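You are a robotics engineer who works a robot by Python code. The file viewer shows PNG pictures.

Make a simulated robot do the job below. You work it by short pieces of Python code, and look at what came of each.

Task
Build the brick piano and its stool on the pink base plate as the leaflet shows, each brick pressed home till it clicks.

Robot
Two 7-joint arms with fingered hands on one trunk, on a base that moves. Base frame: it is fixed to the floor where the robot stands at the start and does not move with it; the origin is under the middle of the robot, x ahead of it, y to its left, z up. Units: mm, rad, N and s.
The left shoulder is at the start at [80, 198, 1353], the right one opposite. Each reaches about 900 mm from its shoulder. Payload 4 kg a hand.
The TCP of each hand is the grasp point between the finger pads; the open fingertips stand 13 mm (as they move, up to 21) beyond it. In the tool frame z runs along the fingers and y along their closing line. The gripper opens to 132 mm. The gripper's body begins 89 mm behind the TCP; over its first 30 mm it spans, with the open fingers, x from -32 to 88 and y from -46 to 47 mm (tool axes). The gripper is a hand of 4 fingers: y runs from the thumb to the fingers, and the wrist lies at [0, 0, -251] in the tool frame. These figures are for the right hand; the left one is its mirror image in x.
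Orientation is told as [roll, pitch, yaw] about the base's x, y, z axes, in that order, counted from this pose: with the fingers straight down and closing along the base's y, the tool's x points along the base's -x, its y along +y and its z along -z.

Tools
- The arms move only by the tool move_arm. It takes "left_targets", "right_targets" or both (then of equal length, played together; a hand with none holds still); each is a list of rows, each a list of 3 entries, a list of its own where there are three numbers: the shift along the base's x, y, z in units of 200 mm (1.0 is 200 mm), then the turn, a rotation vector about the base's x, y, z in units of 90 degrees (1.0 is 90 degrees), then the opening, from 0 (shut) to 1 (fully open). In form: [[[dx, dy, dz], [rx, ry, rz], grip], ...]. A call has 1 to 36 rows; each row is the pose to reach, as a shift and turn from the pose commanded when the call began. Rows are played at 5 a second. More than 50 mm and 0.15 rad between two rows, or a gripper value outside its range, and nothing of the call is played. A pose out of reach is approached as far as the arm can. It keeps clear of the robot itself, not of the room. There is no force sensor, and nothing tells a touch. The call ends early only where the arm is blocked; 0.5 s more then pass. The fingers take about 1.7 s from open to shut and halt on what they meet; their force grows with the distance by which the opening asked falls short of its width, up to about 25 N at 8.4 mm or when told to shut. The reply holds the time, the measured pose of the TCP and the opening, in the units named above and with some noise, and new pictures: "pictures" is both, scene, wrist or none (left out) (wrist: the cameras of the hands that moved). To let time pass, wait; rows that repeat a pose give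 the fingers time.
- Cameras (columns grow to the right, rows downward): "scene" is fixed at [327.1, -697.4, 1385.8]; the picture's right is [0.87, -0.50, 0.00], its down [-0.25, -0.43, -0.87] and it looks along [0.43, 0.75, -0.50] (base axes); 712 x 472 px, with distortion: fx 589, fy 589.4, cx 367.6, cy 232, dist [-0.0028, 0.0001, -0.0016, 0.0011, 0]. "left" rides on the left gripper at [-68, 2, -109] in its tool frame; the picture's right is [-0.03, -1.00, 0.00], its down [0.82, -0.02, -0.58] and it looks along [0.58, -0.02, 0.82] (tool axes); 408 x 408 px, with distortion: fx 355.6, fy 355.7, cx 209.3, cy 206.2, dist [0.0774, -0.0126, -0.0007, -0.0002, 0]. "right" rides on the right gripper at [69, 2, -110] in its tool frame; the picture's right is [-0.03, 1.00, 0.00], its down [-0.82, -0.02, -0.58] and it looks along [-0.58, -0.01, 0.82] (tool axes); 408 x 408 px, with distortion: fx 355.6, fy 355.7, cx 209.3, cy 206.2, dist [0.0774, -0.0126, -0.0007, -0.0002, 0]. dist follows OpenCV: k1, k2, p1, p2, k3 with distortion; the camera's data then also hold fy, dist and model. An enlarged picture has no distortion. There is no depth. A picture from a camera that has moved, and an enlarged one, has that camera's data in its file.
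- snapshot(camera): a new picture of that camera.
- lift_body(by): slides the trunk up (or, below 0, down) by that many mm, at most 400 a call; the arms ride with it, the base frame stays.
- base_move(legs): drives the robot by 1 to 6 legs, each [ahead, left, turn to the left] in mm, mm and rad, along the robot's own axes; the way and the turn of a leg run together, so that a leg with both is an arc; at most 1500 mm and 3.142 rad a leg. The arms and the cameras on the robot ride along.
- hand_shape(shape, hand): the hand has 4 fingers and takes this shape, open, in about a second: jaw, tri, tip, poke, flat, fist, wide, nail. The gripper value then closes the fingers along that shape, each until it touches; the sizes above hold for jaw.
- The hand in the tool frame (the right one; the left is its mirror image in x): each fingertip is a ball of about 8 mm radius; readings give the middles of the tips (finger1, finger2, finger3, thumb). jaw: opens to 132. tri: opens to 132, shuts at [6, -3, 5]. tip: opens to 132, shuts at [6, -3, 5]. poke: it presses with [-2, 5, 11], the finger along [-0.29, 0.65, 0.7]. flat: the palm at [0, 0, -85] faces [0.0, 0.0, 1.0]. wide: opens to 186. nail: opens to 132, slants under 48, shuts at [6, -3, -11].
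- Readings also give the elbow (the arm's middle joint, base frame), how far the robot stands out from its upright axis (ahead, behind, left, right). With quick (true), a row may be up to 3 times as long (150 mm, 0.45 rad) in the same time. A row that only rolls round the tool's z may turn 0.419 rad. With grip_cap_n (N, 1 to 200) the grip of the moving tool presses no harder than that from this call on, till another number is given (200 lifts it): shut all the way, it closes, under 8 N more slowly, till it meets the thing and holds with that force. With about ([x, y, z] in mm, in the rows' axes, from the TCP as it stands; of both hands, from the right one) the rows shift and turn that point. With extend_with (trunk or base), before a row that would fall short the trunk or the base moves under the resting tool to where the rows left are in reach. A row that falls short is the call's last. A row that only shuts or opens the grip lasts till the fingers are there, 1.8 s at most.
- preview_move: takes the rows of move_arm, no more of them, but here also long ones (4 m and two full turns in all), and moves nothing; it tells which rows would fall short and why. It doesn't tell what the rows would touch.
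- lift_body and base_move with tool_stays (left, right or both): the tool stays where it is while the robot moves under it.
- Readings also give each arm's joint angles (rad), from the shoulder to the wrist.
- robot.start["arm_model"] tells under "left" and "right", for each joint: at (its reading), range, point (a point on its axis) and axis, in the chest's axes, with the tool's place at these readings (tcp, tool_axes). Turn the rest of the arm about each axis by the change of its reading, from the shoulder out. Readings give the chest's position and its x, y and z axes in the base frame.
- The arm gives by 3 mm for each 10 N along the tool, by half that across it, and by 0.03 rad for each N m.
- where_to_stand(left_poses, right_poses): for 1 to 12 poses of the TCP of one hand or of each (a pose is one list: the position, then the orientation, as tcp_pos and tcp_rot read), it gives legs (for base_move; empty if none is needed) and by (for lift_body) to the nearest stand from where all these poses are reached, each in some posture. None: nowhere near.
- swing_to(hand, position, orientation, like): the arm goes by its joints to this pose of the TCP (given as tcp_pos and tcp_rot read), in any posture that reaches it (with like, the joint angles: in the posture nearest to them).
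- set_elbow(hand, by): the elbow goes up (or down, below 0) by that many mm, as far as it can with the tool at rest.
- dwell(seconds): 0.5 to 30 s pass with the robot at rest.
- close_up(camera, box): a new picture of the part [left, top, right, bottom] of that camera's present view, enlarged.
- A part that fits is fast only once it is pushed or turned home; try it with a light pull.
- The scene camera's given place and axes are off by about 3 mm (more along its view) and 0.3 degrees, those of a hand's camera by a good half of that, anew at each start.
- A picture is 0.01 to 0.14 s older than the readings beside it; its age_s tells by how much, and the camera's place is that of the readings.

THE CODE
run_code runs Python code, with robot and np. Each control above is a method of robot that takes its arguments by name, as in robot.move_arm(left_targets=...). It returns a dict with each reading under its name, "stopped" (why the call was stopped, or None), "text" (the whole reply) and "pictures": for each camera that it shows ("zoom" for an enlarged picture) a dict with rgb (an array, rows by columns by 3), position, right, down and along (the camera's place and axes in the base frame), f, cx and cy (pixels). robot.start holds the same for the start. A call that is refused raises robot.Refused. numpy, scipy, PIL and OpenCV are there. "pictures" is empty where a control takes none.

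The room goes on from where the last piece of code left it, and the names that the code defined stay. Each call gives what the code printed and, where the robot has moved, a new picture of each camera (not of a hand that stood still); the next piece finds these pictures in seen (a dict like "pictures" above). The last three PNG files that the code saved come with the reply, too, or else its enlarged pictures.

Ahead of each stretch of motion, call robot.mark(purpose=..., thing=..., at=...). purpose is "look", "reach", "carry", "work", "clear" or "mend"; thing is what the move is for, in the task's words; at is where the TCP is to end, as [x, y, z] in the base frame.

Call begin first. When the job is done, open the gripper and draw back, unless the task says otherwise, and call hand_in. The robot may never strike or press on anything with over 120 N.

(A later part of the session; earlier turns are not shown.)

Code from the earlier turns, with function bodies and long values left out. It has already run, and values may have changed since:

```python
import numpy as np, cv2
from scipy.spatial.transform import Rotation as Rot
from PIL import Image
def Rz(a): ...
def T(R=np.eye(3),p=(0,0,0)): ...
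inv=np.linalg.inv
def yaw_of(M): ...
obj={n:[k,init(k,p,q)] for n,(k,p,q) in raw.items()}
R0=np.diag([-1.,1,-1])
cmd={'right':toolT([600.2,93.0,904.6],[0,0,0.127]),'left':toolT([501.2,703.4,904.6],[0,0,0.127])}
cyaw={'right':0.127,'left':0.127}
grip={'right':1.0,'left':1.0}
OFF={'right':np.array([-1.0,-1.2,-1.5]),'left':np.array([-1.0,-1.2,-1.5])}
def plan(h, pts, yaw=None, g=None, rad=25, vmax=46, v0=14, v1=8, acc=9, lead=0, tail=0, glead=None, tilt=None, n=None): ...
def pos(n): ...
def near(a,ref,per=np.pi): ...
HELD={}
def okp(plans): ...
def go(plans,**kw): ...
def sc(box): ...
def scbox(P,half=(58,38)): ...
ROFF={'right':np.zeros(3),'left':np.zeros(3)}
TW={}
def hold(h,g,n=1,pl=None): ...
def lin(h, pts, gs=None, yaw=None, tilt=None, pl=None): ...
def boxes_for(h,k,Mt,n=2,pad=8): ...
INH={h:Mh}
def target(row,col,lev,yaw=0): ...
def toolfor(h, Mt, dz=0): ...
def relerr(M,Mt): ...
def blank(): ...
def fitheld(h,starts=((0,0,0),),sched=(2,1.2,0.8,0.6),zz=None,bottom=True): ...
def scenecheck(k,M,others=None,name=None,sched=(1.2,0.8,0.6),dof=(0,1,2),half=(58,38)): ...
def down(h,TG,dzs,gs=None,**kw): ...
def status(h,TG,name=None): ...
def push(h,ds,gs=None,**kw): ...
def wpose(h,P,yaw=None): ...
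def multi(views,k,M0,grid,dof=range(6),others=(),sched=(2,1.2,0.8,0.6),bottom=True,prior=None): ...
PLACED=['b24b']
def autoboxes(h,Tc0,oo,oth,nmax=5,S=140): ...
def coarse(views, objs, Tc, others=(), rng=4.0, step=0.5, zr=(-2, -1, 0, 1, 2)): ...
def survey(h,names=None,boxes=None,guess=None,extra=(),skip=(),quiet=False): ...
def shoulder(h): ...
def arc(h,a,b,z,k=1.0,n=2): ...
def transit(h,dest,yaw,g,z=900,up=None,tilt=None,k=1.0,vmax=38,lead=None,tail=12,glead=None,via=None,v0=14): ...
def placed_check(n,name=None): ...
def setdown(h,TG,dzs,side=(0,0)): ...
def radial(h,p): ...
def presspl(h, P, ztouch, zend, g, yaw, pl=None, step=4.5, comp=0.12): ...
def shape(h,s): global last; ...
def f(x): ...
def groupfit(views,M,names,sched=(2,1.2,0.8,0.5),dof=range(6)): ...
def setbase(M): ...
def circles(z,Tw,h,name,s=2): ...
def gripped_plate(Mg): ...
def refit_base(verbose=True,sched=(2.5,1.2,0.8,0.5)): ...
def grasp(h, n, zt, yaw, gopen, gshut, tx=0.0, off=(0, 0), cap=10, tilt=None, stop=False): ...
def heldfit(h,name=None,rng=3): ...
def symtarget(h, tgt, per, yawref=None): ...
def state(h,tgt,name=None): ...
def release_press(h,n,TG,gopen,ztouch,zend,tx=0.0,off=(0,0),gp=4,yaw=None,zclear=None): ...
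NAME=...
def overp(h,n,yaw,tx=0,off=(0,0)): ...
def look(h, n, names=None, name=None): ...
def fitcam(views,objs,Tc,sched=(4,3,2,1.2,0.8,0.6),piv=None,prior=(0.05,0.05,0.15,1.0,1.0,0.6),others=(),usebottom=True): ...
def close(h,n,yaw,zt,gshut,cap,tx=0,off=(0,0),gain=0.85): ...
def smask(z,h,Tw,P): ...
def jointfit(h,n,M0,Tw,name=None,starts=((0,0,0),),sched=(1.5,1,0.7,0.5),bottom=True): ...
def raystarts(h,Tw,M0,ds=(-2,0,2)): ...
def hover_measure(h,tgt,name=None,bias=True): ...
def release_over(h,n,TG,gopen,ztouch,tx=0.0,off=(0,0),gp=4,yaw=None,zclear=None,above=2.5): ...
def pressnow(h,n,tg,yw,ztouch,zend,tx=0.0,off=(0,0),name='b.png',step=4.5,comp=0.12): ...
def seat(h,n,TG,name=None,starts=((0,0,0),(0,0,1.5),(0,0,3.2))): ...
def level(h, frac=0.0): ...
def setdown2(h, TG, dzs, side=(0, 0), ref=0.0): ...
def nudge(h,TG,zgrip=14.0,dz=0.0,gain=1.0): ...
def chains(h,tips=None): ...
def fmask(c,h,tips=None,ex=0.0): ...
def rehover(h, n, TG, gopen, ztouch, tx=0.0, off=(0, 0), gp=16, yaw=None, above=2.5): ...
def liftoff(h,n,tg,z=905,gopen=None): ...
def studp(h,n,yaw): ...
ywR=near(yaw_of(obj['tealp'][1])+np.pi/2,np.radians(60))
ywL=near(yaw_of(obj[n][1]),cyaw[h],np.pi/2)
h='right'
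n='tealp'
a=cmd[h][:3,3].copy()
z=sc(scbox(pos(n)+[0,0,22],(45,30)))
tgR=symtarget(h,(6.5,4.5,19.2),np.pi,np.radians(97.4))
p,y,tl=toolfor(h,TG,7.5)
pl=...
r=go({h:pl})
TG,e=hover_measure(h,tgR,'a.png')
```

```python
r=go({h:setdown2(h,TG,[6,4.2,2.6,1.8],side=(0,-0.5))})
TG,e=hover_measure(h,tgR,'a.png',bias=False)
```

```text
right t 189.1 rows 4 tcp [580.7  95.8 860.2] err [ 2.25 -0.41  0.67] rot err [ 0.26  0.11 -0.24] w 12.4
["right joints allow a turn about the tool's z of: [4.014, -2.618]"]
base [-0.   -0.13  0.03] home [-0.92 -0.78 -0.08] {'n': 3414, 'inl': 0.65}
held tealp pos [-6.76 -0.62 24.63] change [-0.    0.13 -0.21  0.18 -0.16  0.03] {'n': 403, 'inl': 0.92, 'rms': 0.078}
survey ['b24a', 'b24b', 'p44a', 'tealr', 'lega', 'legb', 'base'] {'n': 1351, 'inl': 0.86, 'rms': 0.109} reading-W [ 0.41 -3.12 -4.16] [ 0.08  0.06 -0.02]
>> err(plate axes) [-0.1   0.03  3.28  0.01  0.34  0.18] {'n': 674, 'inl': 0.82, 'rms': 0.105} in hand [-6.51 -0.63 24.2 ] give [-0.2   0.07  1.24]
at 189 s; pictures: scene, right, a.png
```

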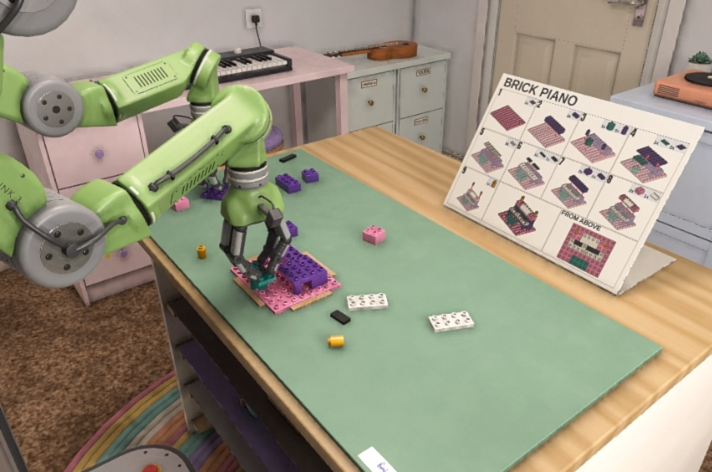

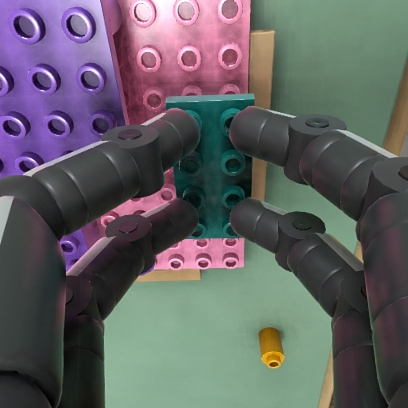

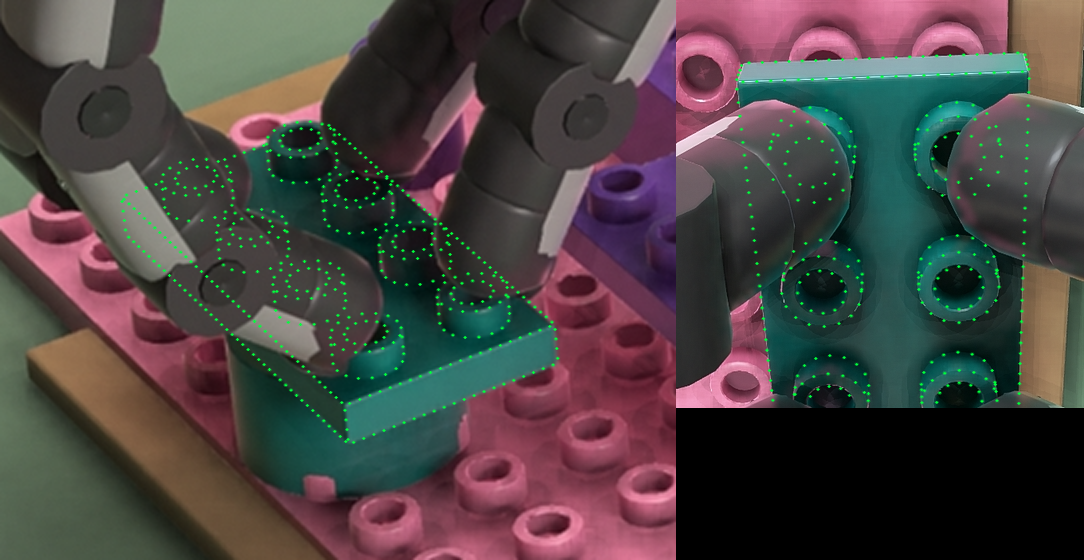

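```python
def pressheld(h,tg,depth,comp=0.15,step=3.5,name='b.png'):
    n=HELD[h];a=cmd[h][:3,3].copy();rd=radial(h,a);m=int(np.ceil(depth/step))
    robot.mark(purpose='work',thing=NAME[n],at=[float(v) for v in a-[0,0,4]])
    r=go({h:lin(h,[a-[0,0,d]-rd*comp*d for d in np.linspace(0,depth,m+1)[1:]])});print(r[h+'_fingertips'])
    refit_base();return seat(h,n,target(*tg),name)
e=pressheld(h,tgR,12)
```

```text
right t 190.1 rows 4 tcp [579.4  96.9 858.7] err [ 2.58  1.45 11.17] rot err [ 0.37 -0.34 -0.41] w 12.3
["right joints allow a turn about the tool's z of: [3.84, -2.618]"]
[[17.3, 12.8, 4.5], [-18.4, 12.8, 5.0], [-17.6, -15.8, 4.7], [17.6, -12.1, 4.7]]
base [-0.1  -0.25  0.07] home [-1.03 -1.03 -0.01] {'n': 3413, 'inl': 0.66}
survey ['b24a', 'b24b', 'p44a', 'tealr', 'lega', 'legb', 'base'] {'n': 1365, 'inl': 0.83, 'rms': 0.105} reading-W [-0.48 -1.55 -2.25] [ 0.06  0.02 -0.11]
>> seat tealp [-0.09 -0.09  0.21  0.36 -0.53 -0.12] {'n': 601, 'inl': 0.8, 'rms': 0.121}  give [1.03 0.37 9.84] force ~33 N  TCP [-1.27 -6.63 24.05]
at 190 s; pictures: scene, right, left, b.png
```

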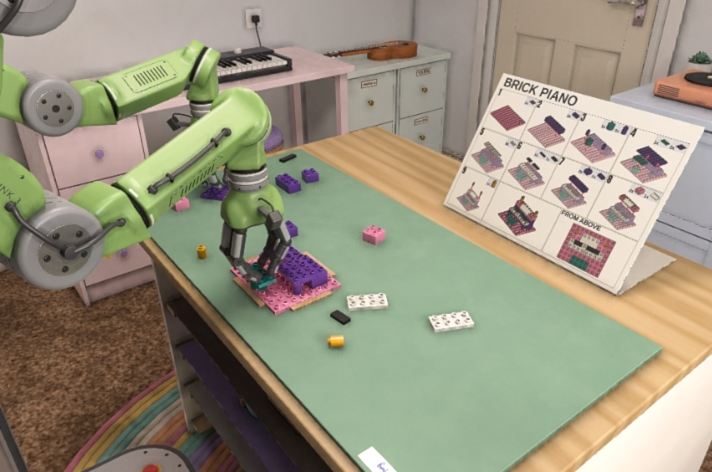

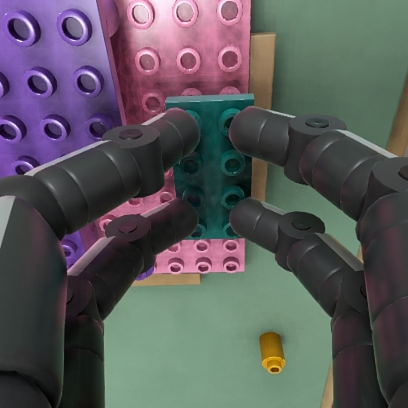

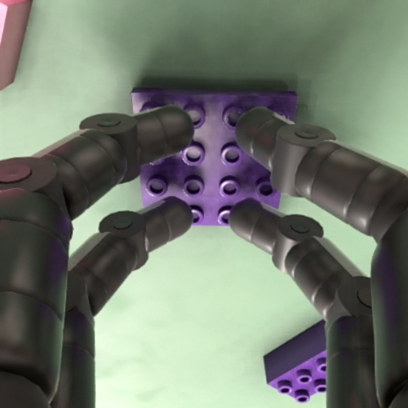

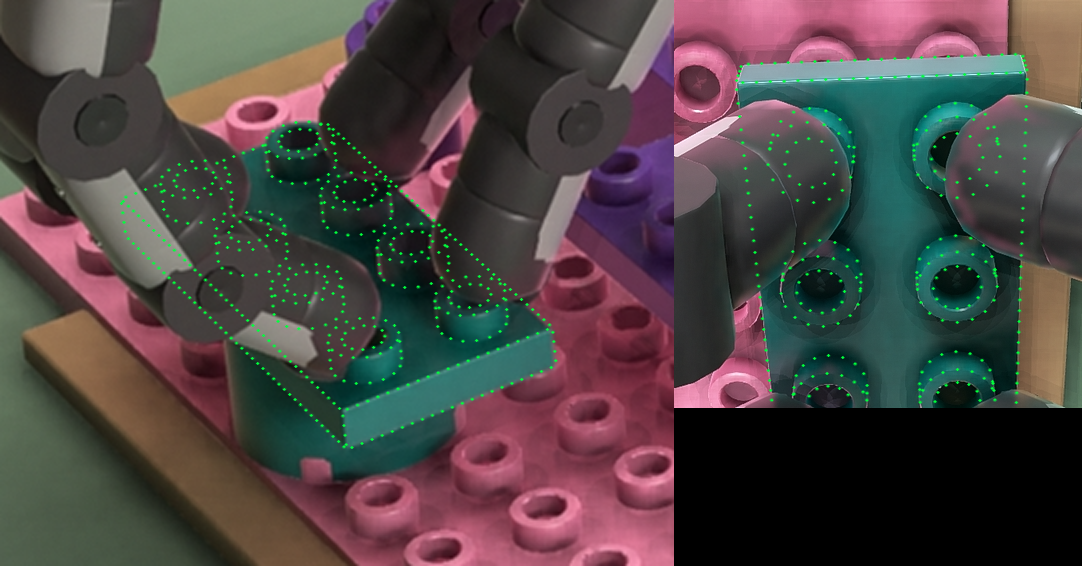

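```python
def letgo(h,tg,gopen=17,extra=0.0,z=880,comp=0.15):
    n=HELD.pop(h);PLACED.append(n);obj[n][1]=target(*tg)
    a=cmd[h][:3,3].copy();b=TW[h][:3,3]+OFF[h];b[2]=max(b[2]-0.5,a[2]+1)
    robot.mark(purpose='clear',thing=NAME[n],at=[float(b[0]),float(b[1]),float(z)])
    pts=[];gs=[]
    if extra: a=a-[0,0,extra]-radial(h,a)*comp*extra;pts+=[a];gs+=[grip[h]]
    m=max(1,int(np.ceil((b[2]-a[2])/7.5)));pts+=[a+(b-a)*t for t in np.arange(1,m+1)/m];gs+=[grip[h]]*m
    pts+=[b+[0,0,0.5],b+[0,0,1.2],b+[0,0,4],b+[0,0,10]];gs+=[gopen/132]*4;zz=b[2]+10
    m=int(np.ceil((z-zz)/15))
    if m>0: pts+=[np.r_[b[:2],v] for v in np.linspace(zz,z,m+1)[1:]];gs+=[gopen/132]*m
    r=go({h:lin(h,pts,gs)});info=refit_base();placed_check(n,'a.png');return info
letgo(h,tgR,17,extra=2.5,z=885)
```

```text
right t 192.7 rows 9 tcp [578.8  95.3 883.3] err [ 0.96 -0.52 -1.7 ] rot err [ 0.25  0.22 -0.18] w 18.4
["right joints allow a turn about the tool's z of: [4.014, -2.443]"]
base [-0.    0.02 -0.02] home [-1.03 -1.01 -0.03] {'n': 3413, 'inl': 0.79}
check tealp [ 0.1   0.36 -0.18] {'n': 455, 'inl': 0.65, 'rms': 0.128}
at 193 s; pictures: scene, right, left, a.png
```

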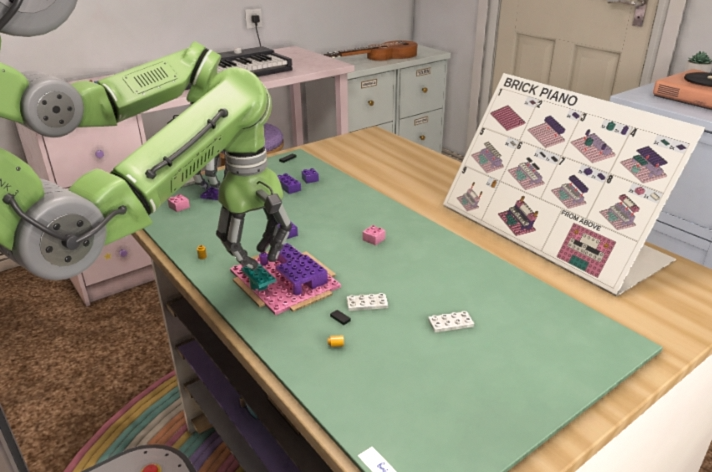

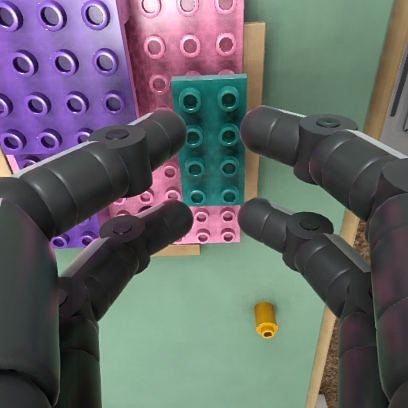

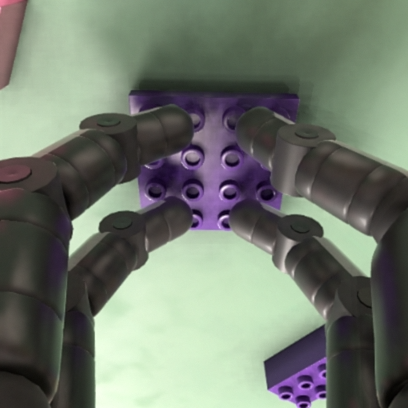

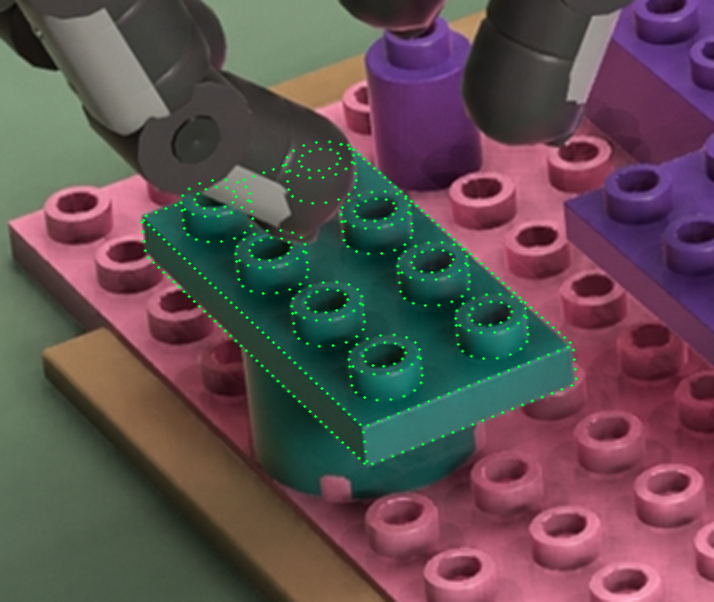

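```python
look('left','p44b');print(cmd['left'][:3,3])
OFF['left']=np.array([-0.9,-1.2,-3.5]) if abs(OFF['left'][2]+3.5)>1.2 else OFF['left']
ywR=near(yaw_of(obj['wpa'][1])+np.pi/2,cyaw['right'],np.pi);print(np.degrees(ywR))
pR=studp('right','wpa',ywR)+[0,0,38];pL=studp('left','p44b',ywL)
robot.mark(purpose='reach',thing=NAME['p44b'],at=[float(v) for v in pL+[0,0,22]])
plR=transit('right',pR,ywR,14/132,z=892,vmax=32,via=[])
plL=lin('left',[pL+[0,0,z] for z in (29,26.5,24.8)],[14/132]*3,yaw=ywL,tilt=ROFF['left'])
plL=hold('left',14/132,len(plR)-3)+plL
r=go({'right':plR,'left':plL},grip_cap_n=7)
look('left','p44b',name='a.png');look('right','wpa',name='b.png')
```

```text
survey ['p44b', 'pinkb'] {'n': 824, 'inl': 0.89, 'rms': 0.096} reading-W [-1.88 -1.32 -3.48] [ 0.06  0.14 -0.11]
look p44b [-0.   -0.02 -0.02] {'n': 444, 'inl': 0.84, 'rms': 0.095} in tool [ 8.13 -0.26 31.58] OFF [-0.45 -1.84 -3.47] [ 0.32  0.16 -0.29]
[630.63 500.78 839.51]
156.76917639256587
right t 195.2 rows 10 tcp [723.9 -28.5 845.6] err [ 2.74 -0.28 -0.21] rot err [-0.22  0.3  -0.03] w 16.4
left t 195.2 rows 10 tcp [629.7 499.4 831.9] err [-1.22 -0.81 -0.83] rot err [-0.08 -0.16  0.32] w 14.2
["left joints allow a turn about the tool's z of: [2.793, -3.491]", "right joints allow a turn about the tool's z of: [5.236, -1.222]"]
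survey ['p44b', 'pinkb'] {'n': 673, 'inl': 0.86, 'rms': 0.094} reading-W [-1.55 -2.65 -4.85] [ 0.07  0.12 -0.05]
look p44b [0.02 0.01 0.05] {'n': 417, 'inl': 0.83, 'rms': 0.11} in tool [ 7.63 -0.59 25.35] OFF [-0.33 -1.84 -4.02] [ 0.15  0.28 -0.37]
survey ['b24a', 'wpa', 'p44a', 'lega', 't2'] {'n': 1084, 'inl': 0.92, 'rms': 0.08} reading-W [ 0.07 -2.58 -3.61] [ 0.24  0.15 -0.1 ]
look wpa [-0.02  0.02  0.09] {'n': 507, 'inl': 0.96, 'rms': 0.085} in tool [-8.42 -0.98 37.76] OFF [-2.67 -2.3  -3.39] [ 0.46 -0.15 -0.07]
at 195 s; pictures: scene, right, left, a.png, b.png
```

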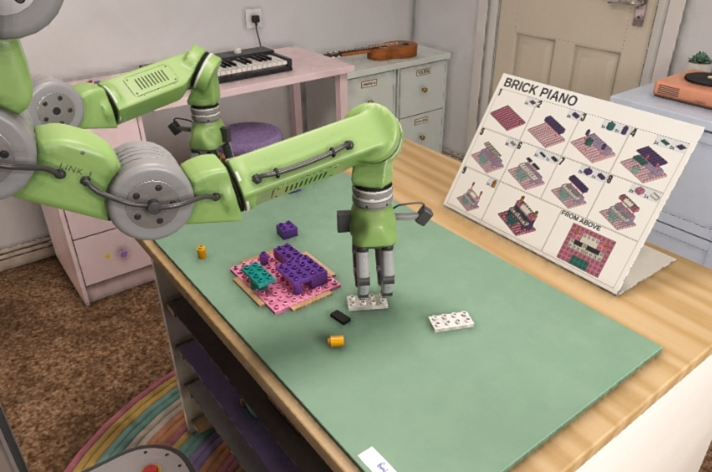

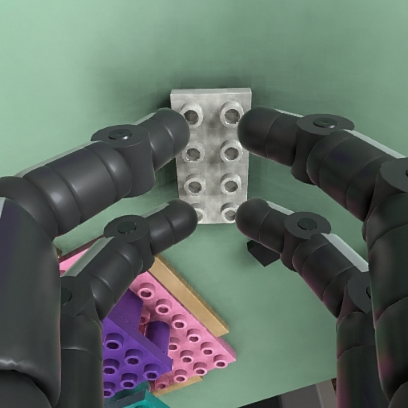

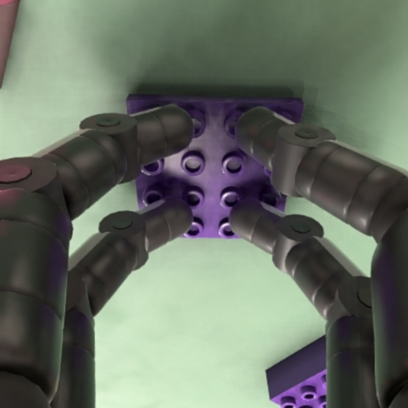

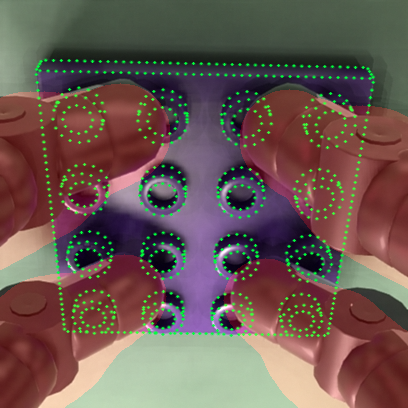

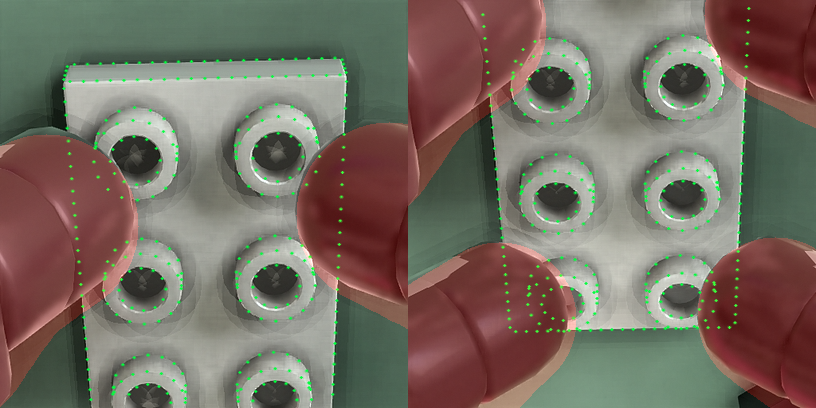

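```python
def studgrab(h,n,tg,zc=22.0,cap=7,offz=None,lift=(2,4,7,12,18),pre=()):
    yw=cyaw[h];O=OFF[h].copy()
    if offz is not None: OFF[h][2]=offz
    p=studp(h,n,yw);O=OFF[h].copy()
    pl=lin(h,[p+[0,0,z] for z in list(pre)+[zc+0.4,zc]],[grip[h]]*(2+len(pre)))
    pl+=hold(h,4/132,2,pl)
    r=go({h:pl},grip_cap_n=cap);print(r[h+'_fingertips'])
    look(h,n);OFF[h]=O
    HELD[h]=n;INH[h]=inv(TW[h])@obj[n][1];a=cmd[h][:3,3].copy()
    robot.mark(purpose='carry',thing=NAME[n],at=[float(v) for v in target(*tg)[:3,3]+[0,0,21]])
    r=go({h:lin(h,[a+[0,0,z] for z in lift])});print(r[h+'_fingertips'])
    return heldfit(h,'a.png')
h='left';n='p44b'
studgrab(h,n,(2.5,2.5,19.2),zc=21.9,offz=-3.7)
```

```text
left t 196.4 rows 4 tcp [630.1 500.  832.8] err [-0.97 -0.2   3.2 ] rot err [-0.12 -0.28  0.44] w 11.5
["left joints allow a turn about the tool's z of: [2.793, -3.491]"]
[[-17.8, 13.2, 4.8], [18.4, 13.3, 5.0], [18.3, -14.3, 4.9], [-18.2, -11.6, 5.0]]
survey ['p44b', 'pinkb'] {'n': 747, 'inl': 0.85, 'rms': 0.097} reading-W [-0.7  -1.59 -2.97] [ 0.05  0.1  -0.01]
look p44b [ 0.03 -0.   -0.03] {'n': 369, 'inl': 0.82, 'rms': 0.116} in tool [ 7.6  -1.2  24.38] OFF [ 0.26 -1.39 -6.17] [ 0.17  0.38 -0.45]
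left t 197.8 rows 5 tcp [630.3 499.3 848.3] err [-0.77 -0.9   0.7 ] rot err [-0.04 -0.04  0.04] w 11.6
["left joints allow a turn about the tool's z of: [2.793, -3.491]"]
[[-17.8, 13.2, 4.8], [18.4, 13.3, 5.0], [18.3, -14.3, 4.9], [-18.2, -11.6, 5.0]]
held p44b pos [ 7.71 -1.22 24.67] change [ 0.11  0.03 -0.28  0.1  -0.11 -0.03] {'n': 371, 'inl': 0.85, 'rms': 0.083}
at 198 s; pictures: scene, left, a.png
```

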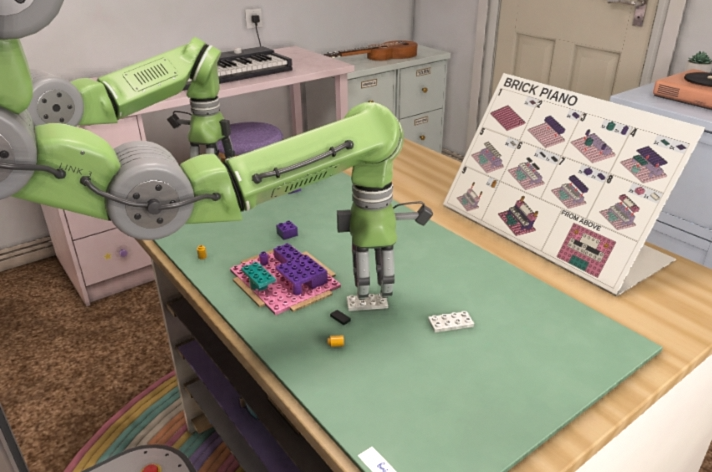

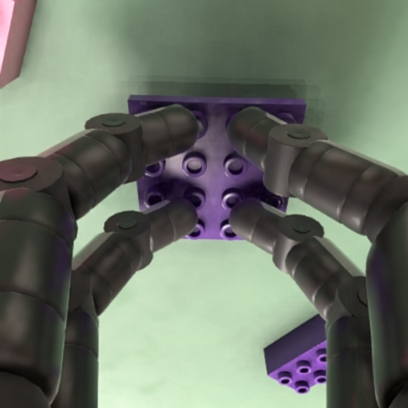

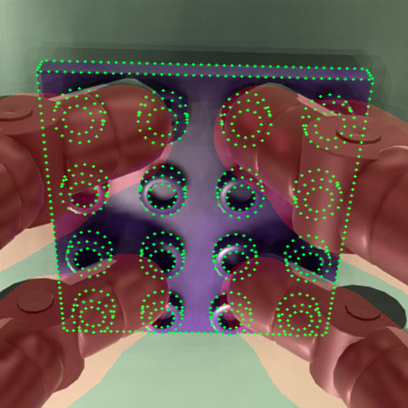

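```python
tgL=symtarget(h,(2.5,2.5,19.2),np.pi/2,np.radians(-262.6));print(tgL)
TG=target(*tgL);p,y,tl=toolfor(h,TG,8);p=p+obj['base'][1][:3,:3]@[0,1.0,0];print(p,np.degrees(y),np.degrees(tl),np.degrees(ROFF[h]))
pl=plan(h,[np.r_[cmd[h][:2,3],885],np.r_[p[:2],885],p],yaw=y,rad=18,vmax=26,acc=3.5,v0=10,v1=7,lead=15,tail=15,tilt=ROFF[h])
r=go({h:pl})
TG,e=hover_measure(h,tgL,'a.png')
```

```text
(2.5, 2.5, 19.2, np.float64(-1.5707963267948966))
[636.85 151.82 865.87] -262.85871324805044 [ 0.25  0.23 -0.  ] [ 0.17  0.38 -0.45]
left t 202.1 rows 20 tcp [635.3 150.5 865.1] err [-1.55 -1.32 -0.77] rot err [-0.11  0.08  0.19] w 11.6
["left joints allow a turn about the tool's z of: [2.967, -3.316]"]
base [ 0.    0.01 -0.01] home [-1.03 -1.   -0.05] {'n': 3414, 'inl': 0.74}
held p44b pos [ 7.69 -1.25 24.58] change [-0.01  0.02  0.08  0.09 -0.12 -0.09] {'n': 371, 'inl': 0.87, 'rms': 0.075}
survey ['b24a', 'b24b', 'tealp', 'p44a', 'tealr', 'lega', 'legb', 'base'] {'n': 1867, 'inl': 0.88, 'rms': 0.099} reading-W [-0.27 -2.65 -3.76] [ 0.14 -0.17  0.03]
>> err(plate axes) [-2.02  0.86  7.68  0.15  0.73 -0.85] {'n': 1000, 'inl': 0.75, 'rms': 0.103} in hand [ 7.5  -1.31 24.27] give [-1.61 -0.51 -0.71]
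at 202 s; pictures: scene, left, a.png
```

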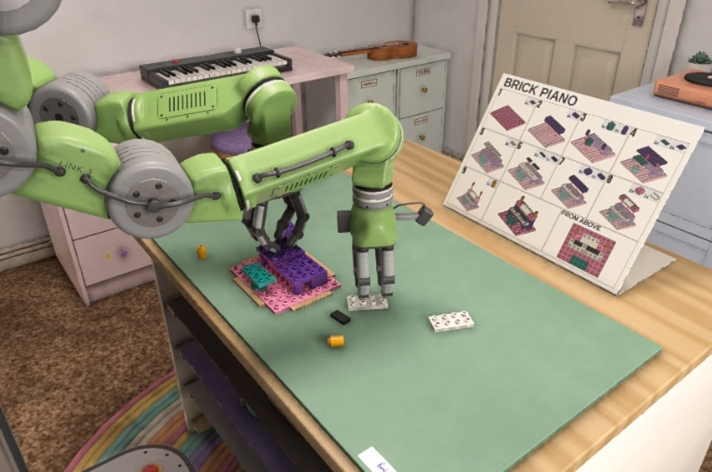

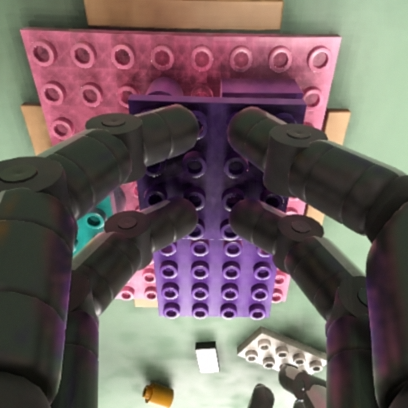

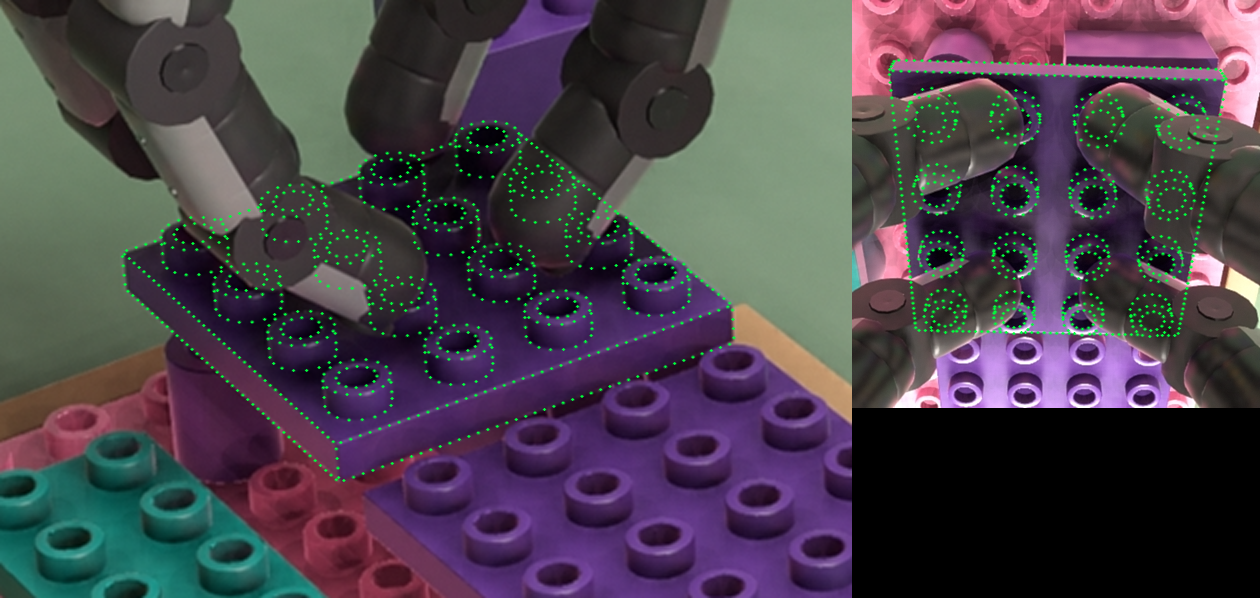

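```python
def setdown3(h,TG,dzs,side=(0,0),gy=1.0):
    # shift and yaw only
    M=TW[h]@INH[h];dy=near(yaw_of(TG)-yaw_of(M),0,2*np.pi)*gy;Rr=Rz(dy)
    tcp=TW[h][:3,3];new=TG[:3,3]+Rr@(tcp-M[:3,3]);p=cmd[h][:3,3]+new-tcp;s=obj['base'][1][:3,:3]@np.r_[side,0]
    return [(T(Rr@cmd[h][:3,:3],p+[0,0,z]+s*(1 if z>4 else 0.3)),cyaw[h]+dy,grip[h]) for z in dzs]
r=go({h:setdown3(h,TG,[7,5.6,4.2,2.8,2.0],side=(0.3,0.4))})
TG,e=hover_measure(h,tgL,'a.png',bias=False)
```

```text
left t 203.3 rows 5 tcp [636.1 149.7 861.3] err [-2.83 -1.63  1.1 ] rot err [ 0.01  0.04 -0.09] w 11.7
["left joints allow a turn about the tool's z of: [3.142, -3.316]"]
base [ 0.25  0.09 -0.15] home [-0.78 -0.91 -0.2 ] {'n': 3416, 'inl': 0.74}
held p44b pos [ 7.4  -1.14 24.65] change [-0.1  -0.17 -0.38  0.97 -0.37  0.19] {'n': 372, 'inl': 0.85, 'rms': 0.072}
survey ['b24a', 'b24b', 'tealp', 'p44a', 'tealr', 'lega', 'legb', 'base'] {'n': 1877, 'inl': 0.88, 'rms': 0.101} reading-W [-1.98 -2.67 -3.4 ] [ 0.24 -0.09 -0.  ]
>> err(plate axes) [ 0.01  0.01  3.33  0.27 -0.36  0.07] {'n': 961, 'inl': 0.75, 'rms': 0.111} in hand [ 7.22 -1.16 24.45] give [ 0.43 -0.29  1.52]
at 203 s; pictures: scene, left, a.png
```

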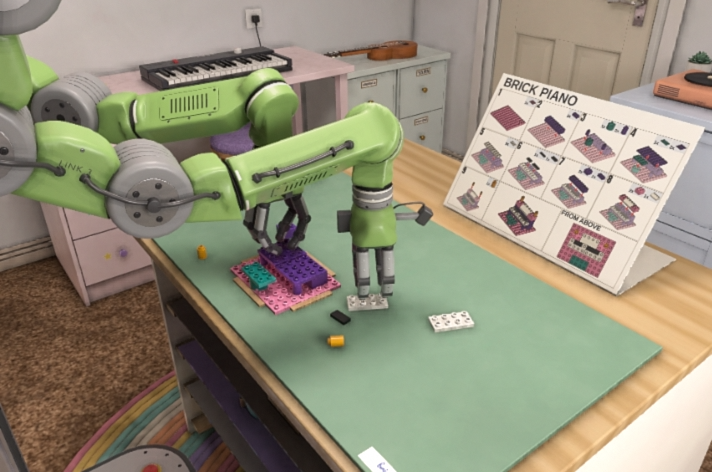

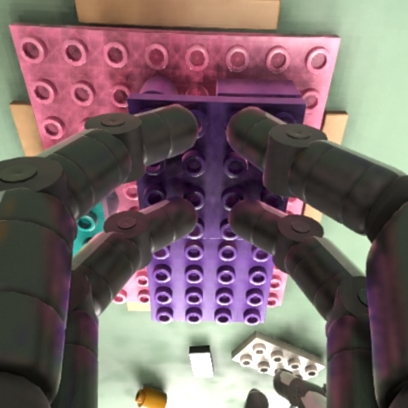

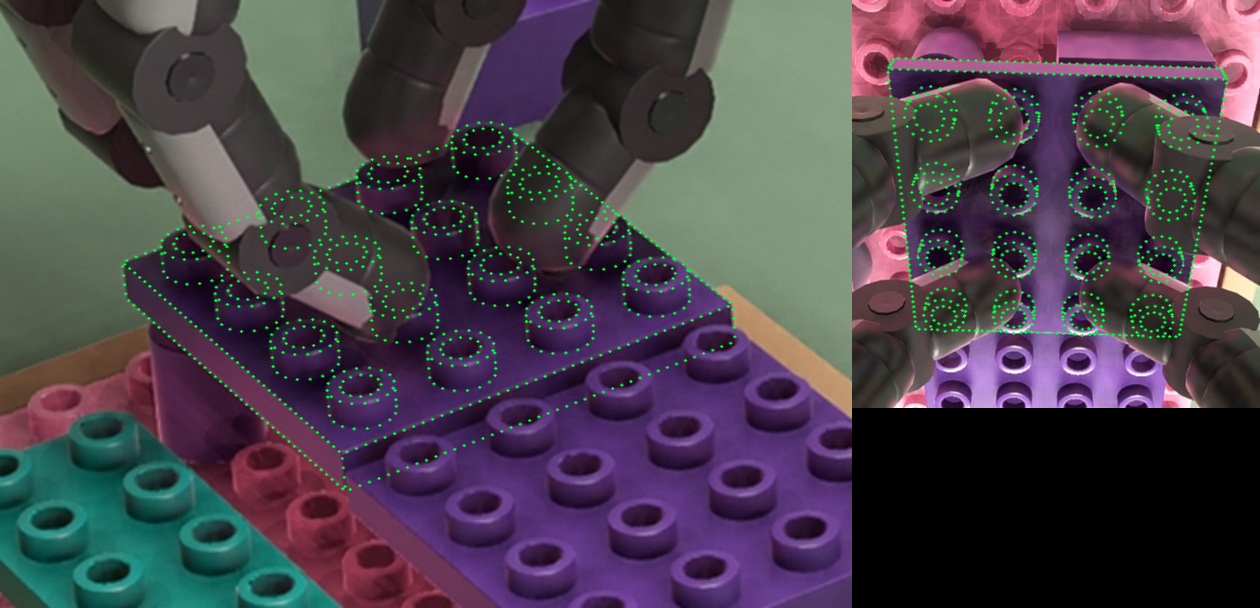

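```python
e=pressheld(h,tgL,21,comp=0.2,step=4.2)
```

```text
left t 204.7 rows 5 tcp [636.6 149.8 857.4] err [ 1.15 -3.88 18.2 ] rot err [-0.33 -0.47 -0.2 ] w 14.3
["left joints allow a turn about the tool's z of: [3.142, -3.142]"]
[[-17.8, 13.2, 4.8], [18.4, 13.3, 5.0], [17.6, -15.1, 3.8], [-19.1, -12.4, 3.5]]
base [-0.06  0.   -0.01] home [-0.84 -0.91 -0.21] {'n': 3417, 'inl': 0.73}
survey ['b24a', 'b24b', 'tealp', 'p44a', 'tealr', 'lega', 'legb', 'base'] {'n': 1734, 'inl': 0.88, 'rms': 0.097} reading-W [-1.42 -2.62 -3.38] [ 0.11  0.08 -0.1 ]
>> seat p44b [ 0.05 -0.06  0.59 -0.7  -0.7   0.01] {'n': 868, 'inl': 0.72, 'rms': 0.11}  give [ 3.85 -2.58 18.6 ] force ~62 N  TCP [-0.96  7.28 23.88]
at 205 s; pictures: scene, right, left, b.png
```

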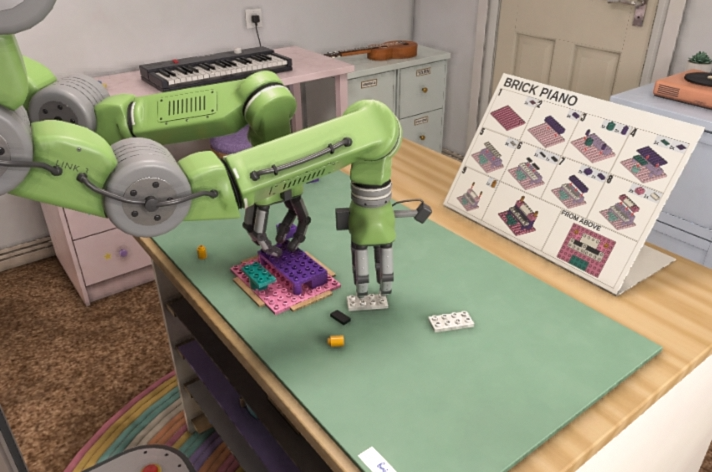

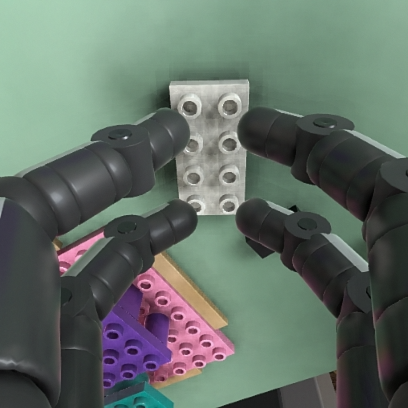

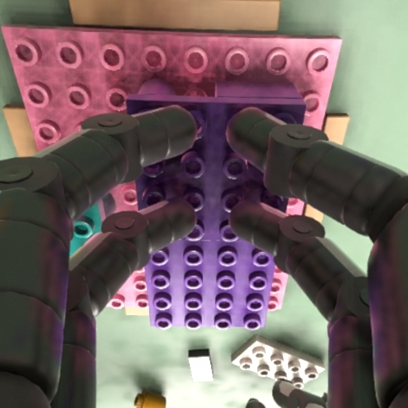

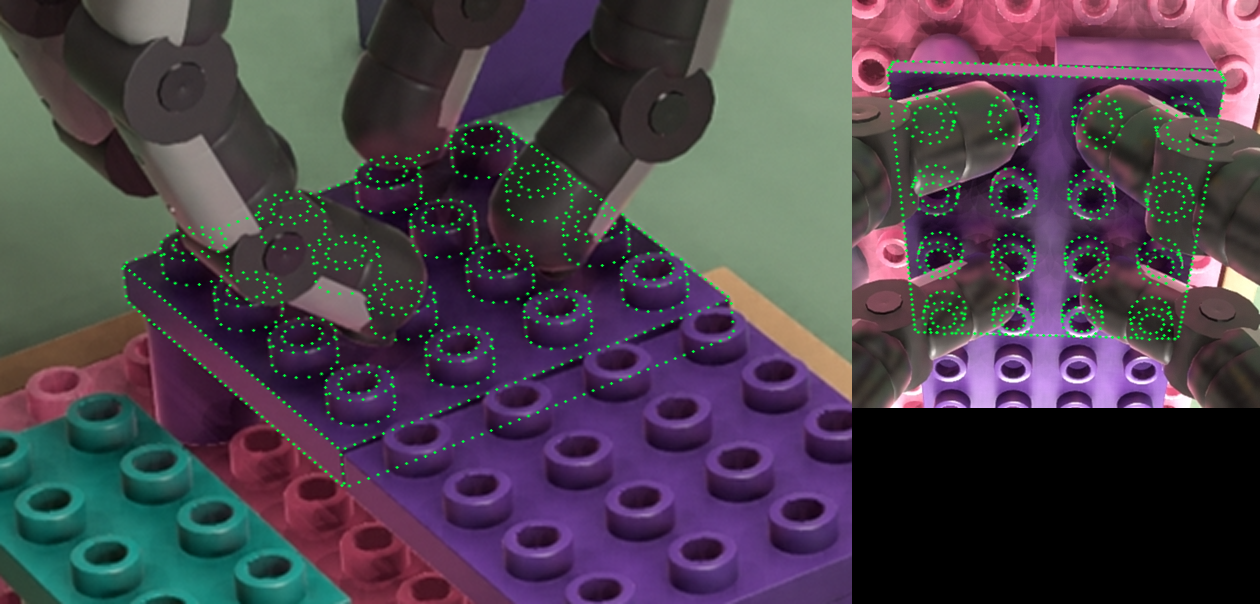

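```python
def rock(h,tg,rx,ry,dz,steps=2,name='b.png',comp=0.15):
    n=HELD.get(h) or PLACED[-1];Mb=obj['base'][1];a=cmd[h].copy();rd=radial(h,a[:3,3]);pl=[]
    for t in np.arange(1,steps+1)/steps:
        Rr=Rot.from_rotvec(Mb[:3,:3]@np.radians([rx,ry,0])*t).as_matrix();c=TW[h][:3,3]+OFF[h]-[0,0,17];c[2]=a[2,3]-17
        pl.append((T(Rr@a[:3,:3],a[:3,3]+(Rr@[0,0,17.]-[0,0,17.])-[0,0,dz*t]-rd*comp*dz*t),cyaw[h],grip[h]))
    r=go({h:pl});print(r[h+'_fingertips']);refit_base();return seat(h,n,target(*tg),name)
R_before=cmd[h][:3,:3].copy()
e=rock(h,tgL,1.3,1.3,3.5)
```

```text
left t 205.3 rows 2 tcp [637.  149.9 855.7] err [ 1.56 -3.74 20.01] rot err [-0.51 -1.22  0.02] w 14.7
["left joints allow a turn about the tool's z of: [3.142, -3.142]"]
[[-17.8, 13.2, 4.8], [18.0, 13.8, 4.3], [17.6, -15.1, 3.8], [-19.1, -12.4, 3.5]]
base [ 0.   -0.02  0.  ] home [-0.83 -0.92 -0.2 ] {'n': 3416, 'inl': 0.73}
survey ['b24a', 'b24b', 'tealp', 'p44a', 'tealr', 'lega', 'legb', 'base'] {'n': 1683, 'inl': 0.89, 'rms': 0.095} reading-W [-1.39 -2.15 -4.36] [ 0.08 -0.15  0.08]
>> seat p44b [ 0.02 -0.03 -0.07  0.02 -0.06  0.  ] {'n': 860, 'inl': 0.69, 'rms': 0.107}  give [ 4.22 -2.91 21.39] force ~71 N  TCP [-0.64  6.88 23.16]
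at 205 s; pictures: scene, b.png
```

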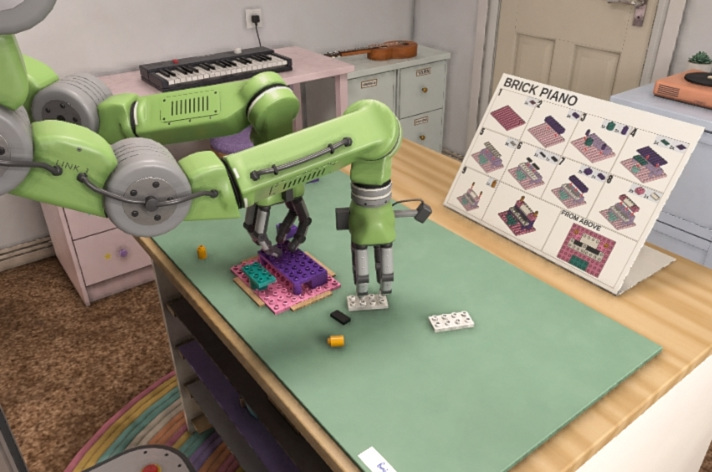

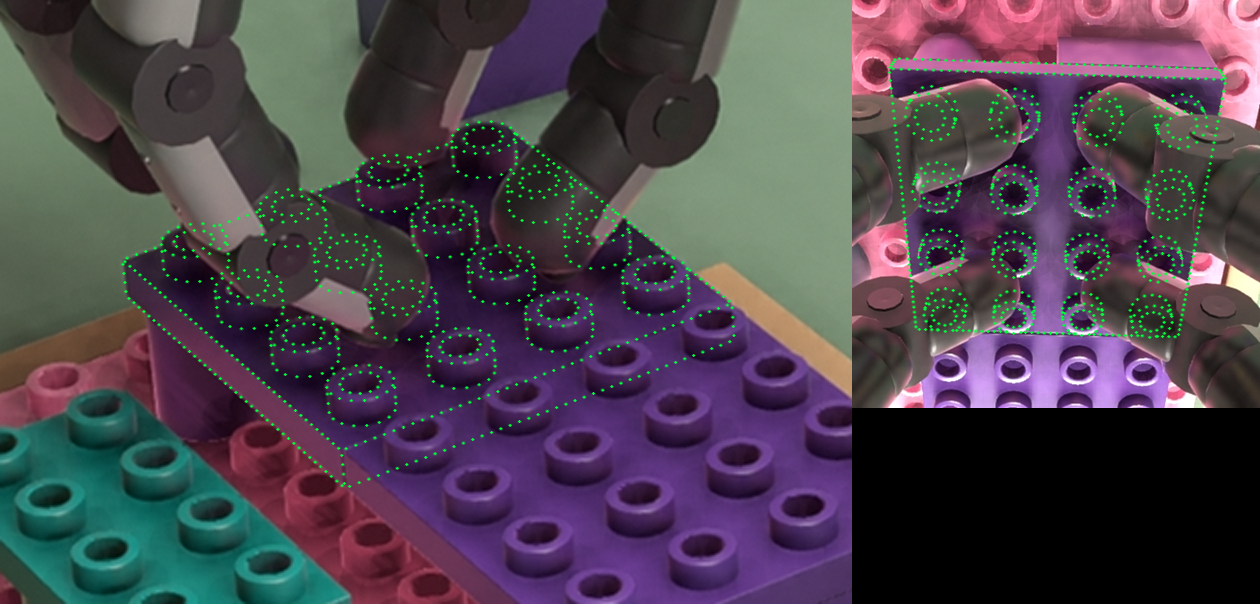

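```python
def letgo(h,tg,gopen=17,extra=0.0,z=880,comp=0.15,name='a.png'):
    n=HELD.pop(h);PLACED.append(n);obj[n][1]=target(*tg)
    a=cmd[h][:3,3].copy();b=TW[h][:3,3]+OFF[h];b[2]=max(b[2]-0.5,a[2]+1)
    robot.mark(purpose='clear',thing=NAME[n],at=[float(b[0]),float(b[1]),float(z)])
    pl=[]
    if extra: a=a-[0,0,extra]-radial(h,a)*comp*extra;pl=lin(h,[a])
    m=max(1,int(np.ceil((b[2]-a[2])/7.5)));pts=[a+(b-a)*t for t in np.arange(1,m+1)/m];gs=[grip[h]]*m
    pts+=[b+[0,0,0.5],b+[0,0,1.2],b+[0,0,4],b+[0,0,10]];gs+=[gopen/132]*4;zz=b[2]+10
    m=int(np.ceil((z-zz)/15))
    if m>0: pts+=[np.r_[b[:2],v] for v in np.linspace(zz,z,m+1)[1:]];gs+=[gopen/132]*m
    pl+=lin(h,pts,gs,yaw=cyaw[h],tilt=ROFF[h],pl=pl)
    r=go({h:pl});info=refit_base();placed_check(n,name);return info
letgo(h,tgL,15,z=885)
```

```text
left t 207.5 rows 9 tcp [637.1 148.2 884.8] err [-2.57 -2.52 -0.2 ] rot err [0.07 0.06 0.08] w 16.3
["left joints allow a turn about the tool's z of: [2.967, -3.491]"]
base [ 0.07  0.03 -0.03] home [-0.77 -0.89 -0.23] {'n': 3586, 'inl': 0.81}
check p44b [-0.06  0.08 -0.03] {'n': 781, 'inl': 0.74, 'rms': 0.123}
at 208 s; pictures: scene, right, left, a.png
```

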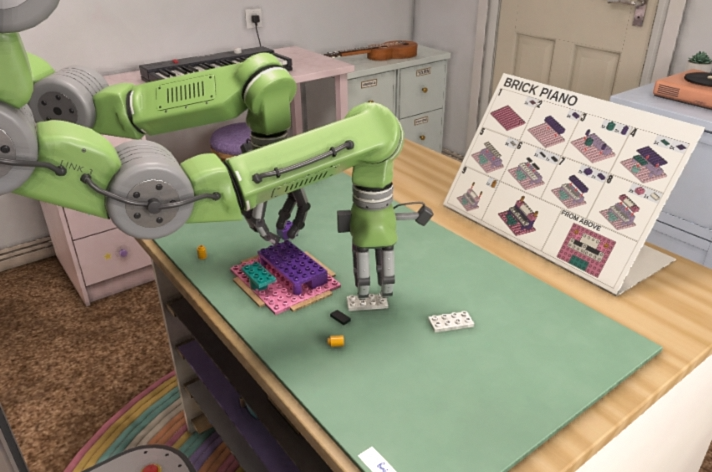

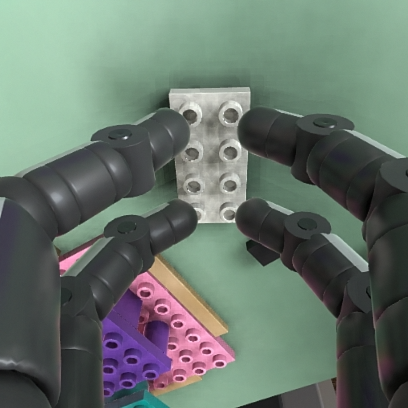

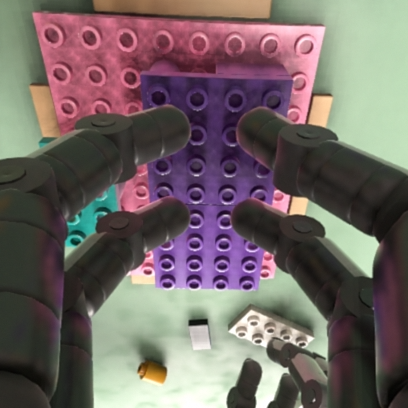

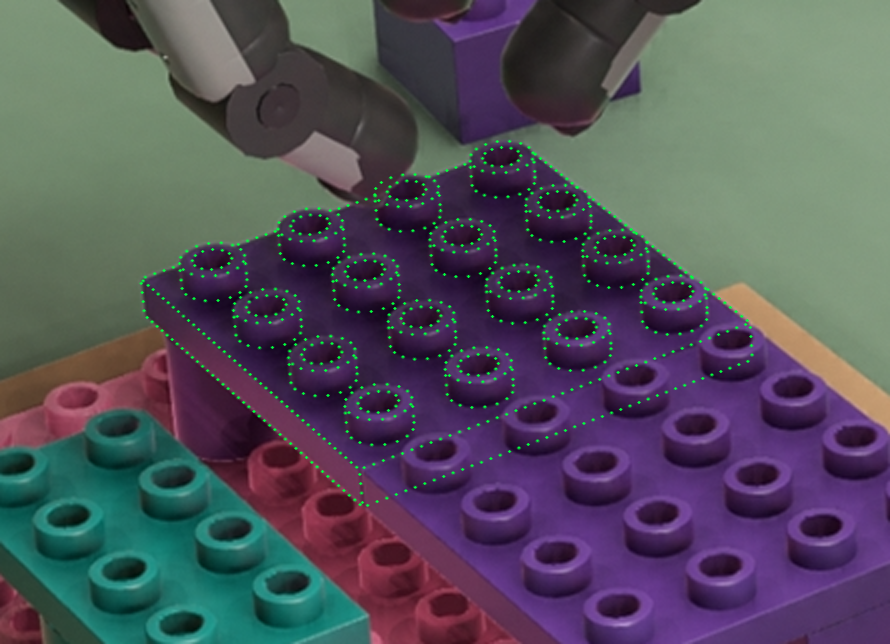

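```python
def reach(h,P,yawdeg,dz=0,tilt=None):
    y=np.radians(yawdeg);a=cmd[h][:3,3];P=np.array(P,float)+[0,0,dz];pl=[]
    for t in np.linspace(0,1,5)[1:]:
        yy=cyaw[h]+(y-cyaw[h])*t;p=a+(P-a)*t;p[2]=max(p[2],900+dz) if t<1 else p[2]
        R=Rz(yy)@R0
        if tilt is not None: R=Rot.from_rotvec(np.array(tilt)*t).as_matrix()@R
        pl.append((T(R,p),yy,0.1))
    ok,t=okp({h:pl});return ok,t
for dz in (0,30,45,60):
    print(dz,[ (yw,reach('left',pos('t3')+[0,0,14],yw,dz)[0],reach('left',pos('t3')+[0,0,45],yw,dz)[0]) for yw in (-157.2,-337.2)])
for dz in (45,60):
    print('dz',dz)
    for hh,nm,P,yw in [('right','wpb',pos('wpb')+[0,0,18],162.6),('right','t2',pos('t2')+[0,0,14],104.7),('right','keys',target(3.5,2.5,25.6)[:3,3]+[0,0,60],97.4),('right','top',target(1.5,7.5,64)[:3,3]+[0,0,70],97.4),('right','pinka',pos('pinka')+[0,0,16],112.5),
        ('left','b22a',pos('b22a')+[0,0,16],-267.7),('left','b22b',pos('b22b')+[0,0,16],-275),('left','pinkb',pos('pinkb')+[0,0,16],-254),('left','pinkb hi',pos('pinkb')+[0,0,100],-254),('left','slope',pos('slope')+[0,0,16],-169.6),('left','candb',pos('candb')+[0,0,16],-262),('left','candb hi',pos('candb')+[0,0,100],-262),('left','top',target(1,1,64)[:3,3]+[0,0,70],-262.6),('left','top8',target(1.5,7.5,25.6)[:3,3]+[0,0,70],-262.6)]:
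        ok,t=reach(hh,P,yw,dz);print(hh,nm,ok,'' if ok else t[:200])
```

```text
0 [(-157.2, False, False), (-337.2, False, False)]
30 [(-157.2, False, True), (-337.2, False, True)]
45 [(-157.2, True, True), (-337.2, True, True)]
60 [(-157.2, True, True), (-337.2, True, True)]
dz 45
right wpb True 
right t2 True 
right keys False right hand would fall short: row 3, 4 (row 3: the arm would meet the other arm; short by 32.0 mm and 0.157 rad; no clear posture reaches the last pose from here; it does with the base 100.0 mm ahead a
right top True 
right pinka False right hand would fall short: row 4 (row 4: the arm would meet the other arm; short by 55.0 mm and 0.122 rad; the last pose is in reach with the trunk moved by -150.0 mm; with extend_with the robot loo
left b22a True 
left b22b True 
left pinkb False left hand would fall short: row 4 (row 4: the arm would meet the robot's body; short by 45.0 mm and 0.017 rad; another posture of the arm reaches the last pose; with extend_with the robot looks for a 
left pinkb hi False left hand would fall short: row 4 (row 4: the arm would meet the robot's body; short by 37.0 mm and 0.017 rad; the last pose is in reach with the trunk moved by 50.0 mm; with extend_with the robot loo
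left slope True 
left candb True 
left candb hi True 
left top True 
left top8 True 
dz 60
right wpb True 
right t2 True 
right keys False right hand would fall short: row 3, 4 (row 3: the arm would meet the other arm; short by 31.0 mm and 0.157 rad; no clear posture reaches the last pose from here; it does with the base 100.0 mm ahead a
right top False right hand would fall short: row 4 (row 4: joint 3, 6 at its end (1 is at the shoulder); short by 14.0 mm and 0.07 rad; the last pose is in reach with the trunk moved by 50.0 mm; with extend_with the 
right pinka False right hand would fall short: row 3, 4 (row 3: the arm would meet the other arm; short by 5.0 mm and 0.017 rad; the last pose is in reach with the trunk moved by -150.0 mm; with extend_with the robot l
left b22a True 
left b22b True 
left pinkb False left hand would fall short: row 4 (row 4: the arm would meet the robot's body; short by 45.0 mm and 0.017 rad; another posture of the arm reaches the last pose; with extend_with the robot looks for a 
left pinkb hi False left hand would fall short: row 4 (row 4: the arm would meet the robot's body; short by 37.0 mm and 0.017 rad; the last pose is in reach with the trunk moved by 50.0 mm; with extend_with the robot loo
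left slope True 
left candb True 
left candb hi True 
left top True 
left top8 True
at 208 s; pictures: scene
```

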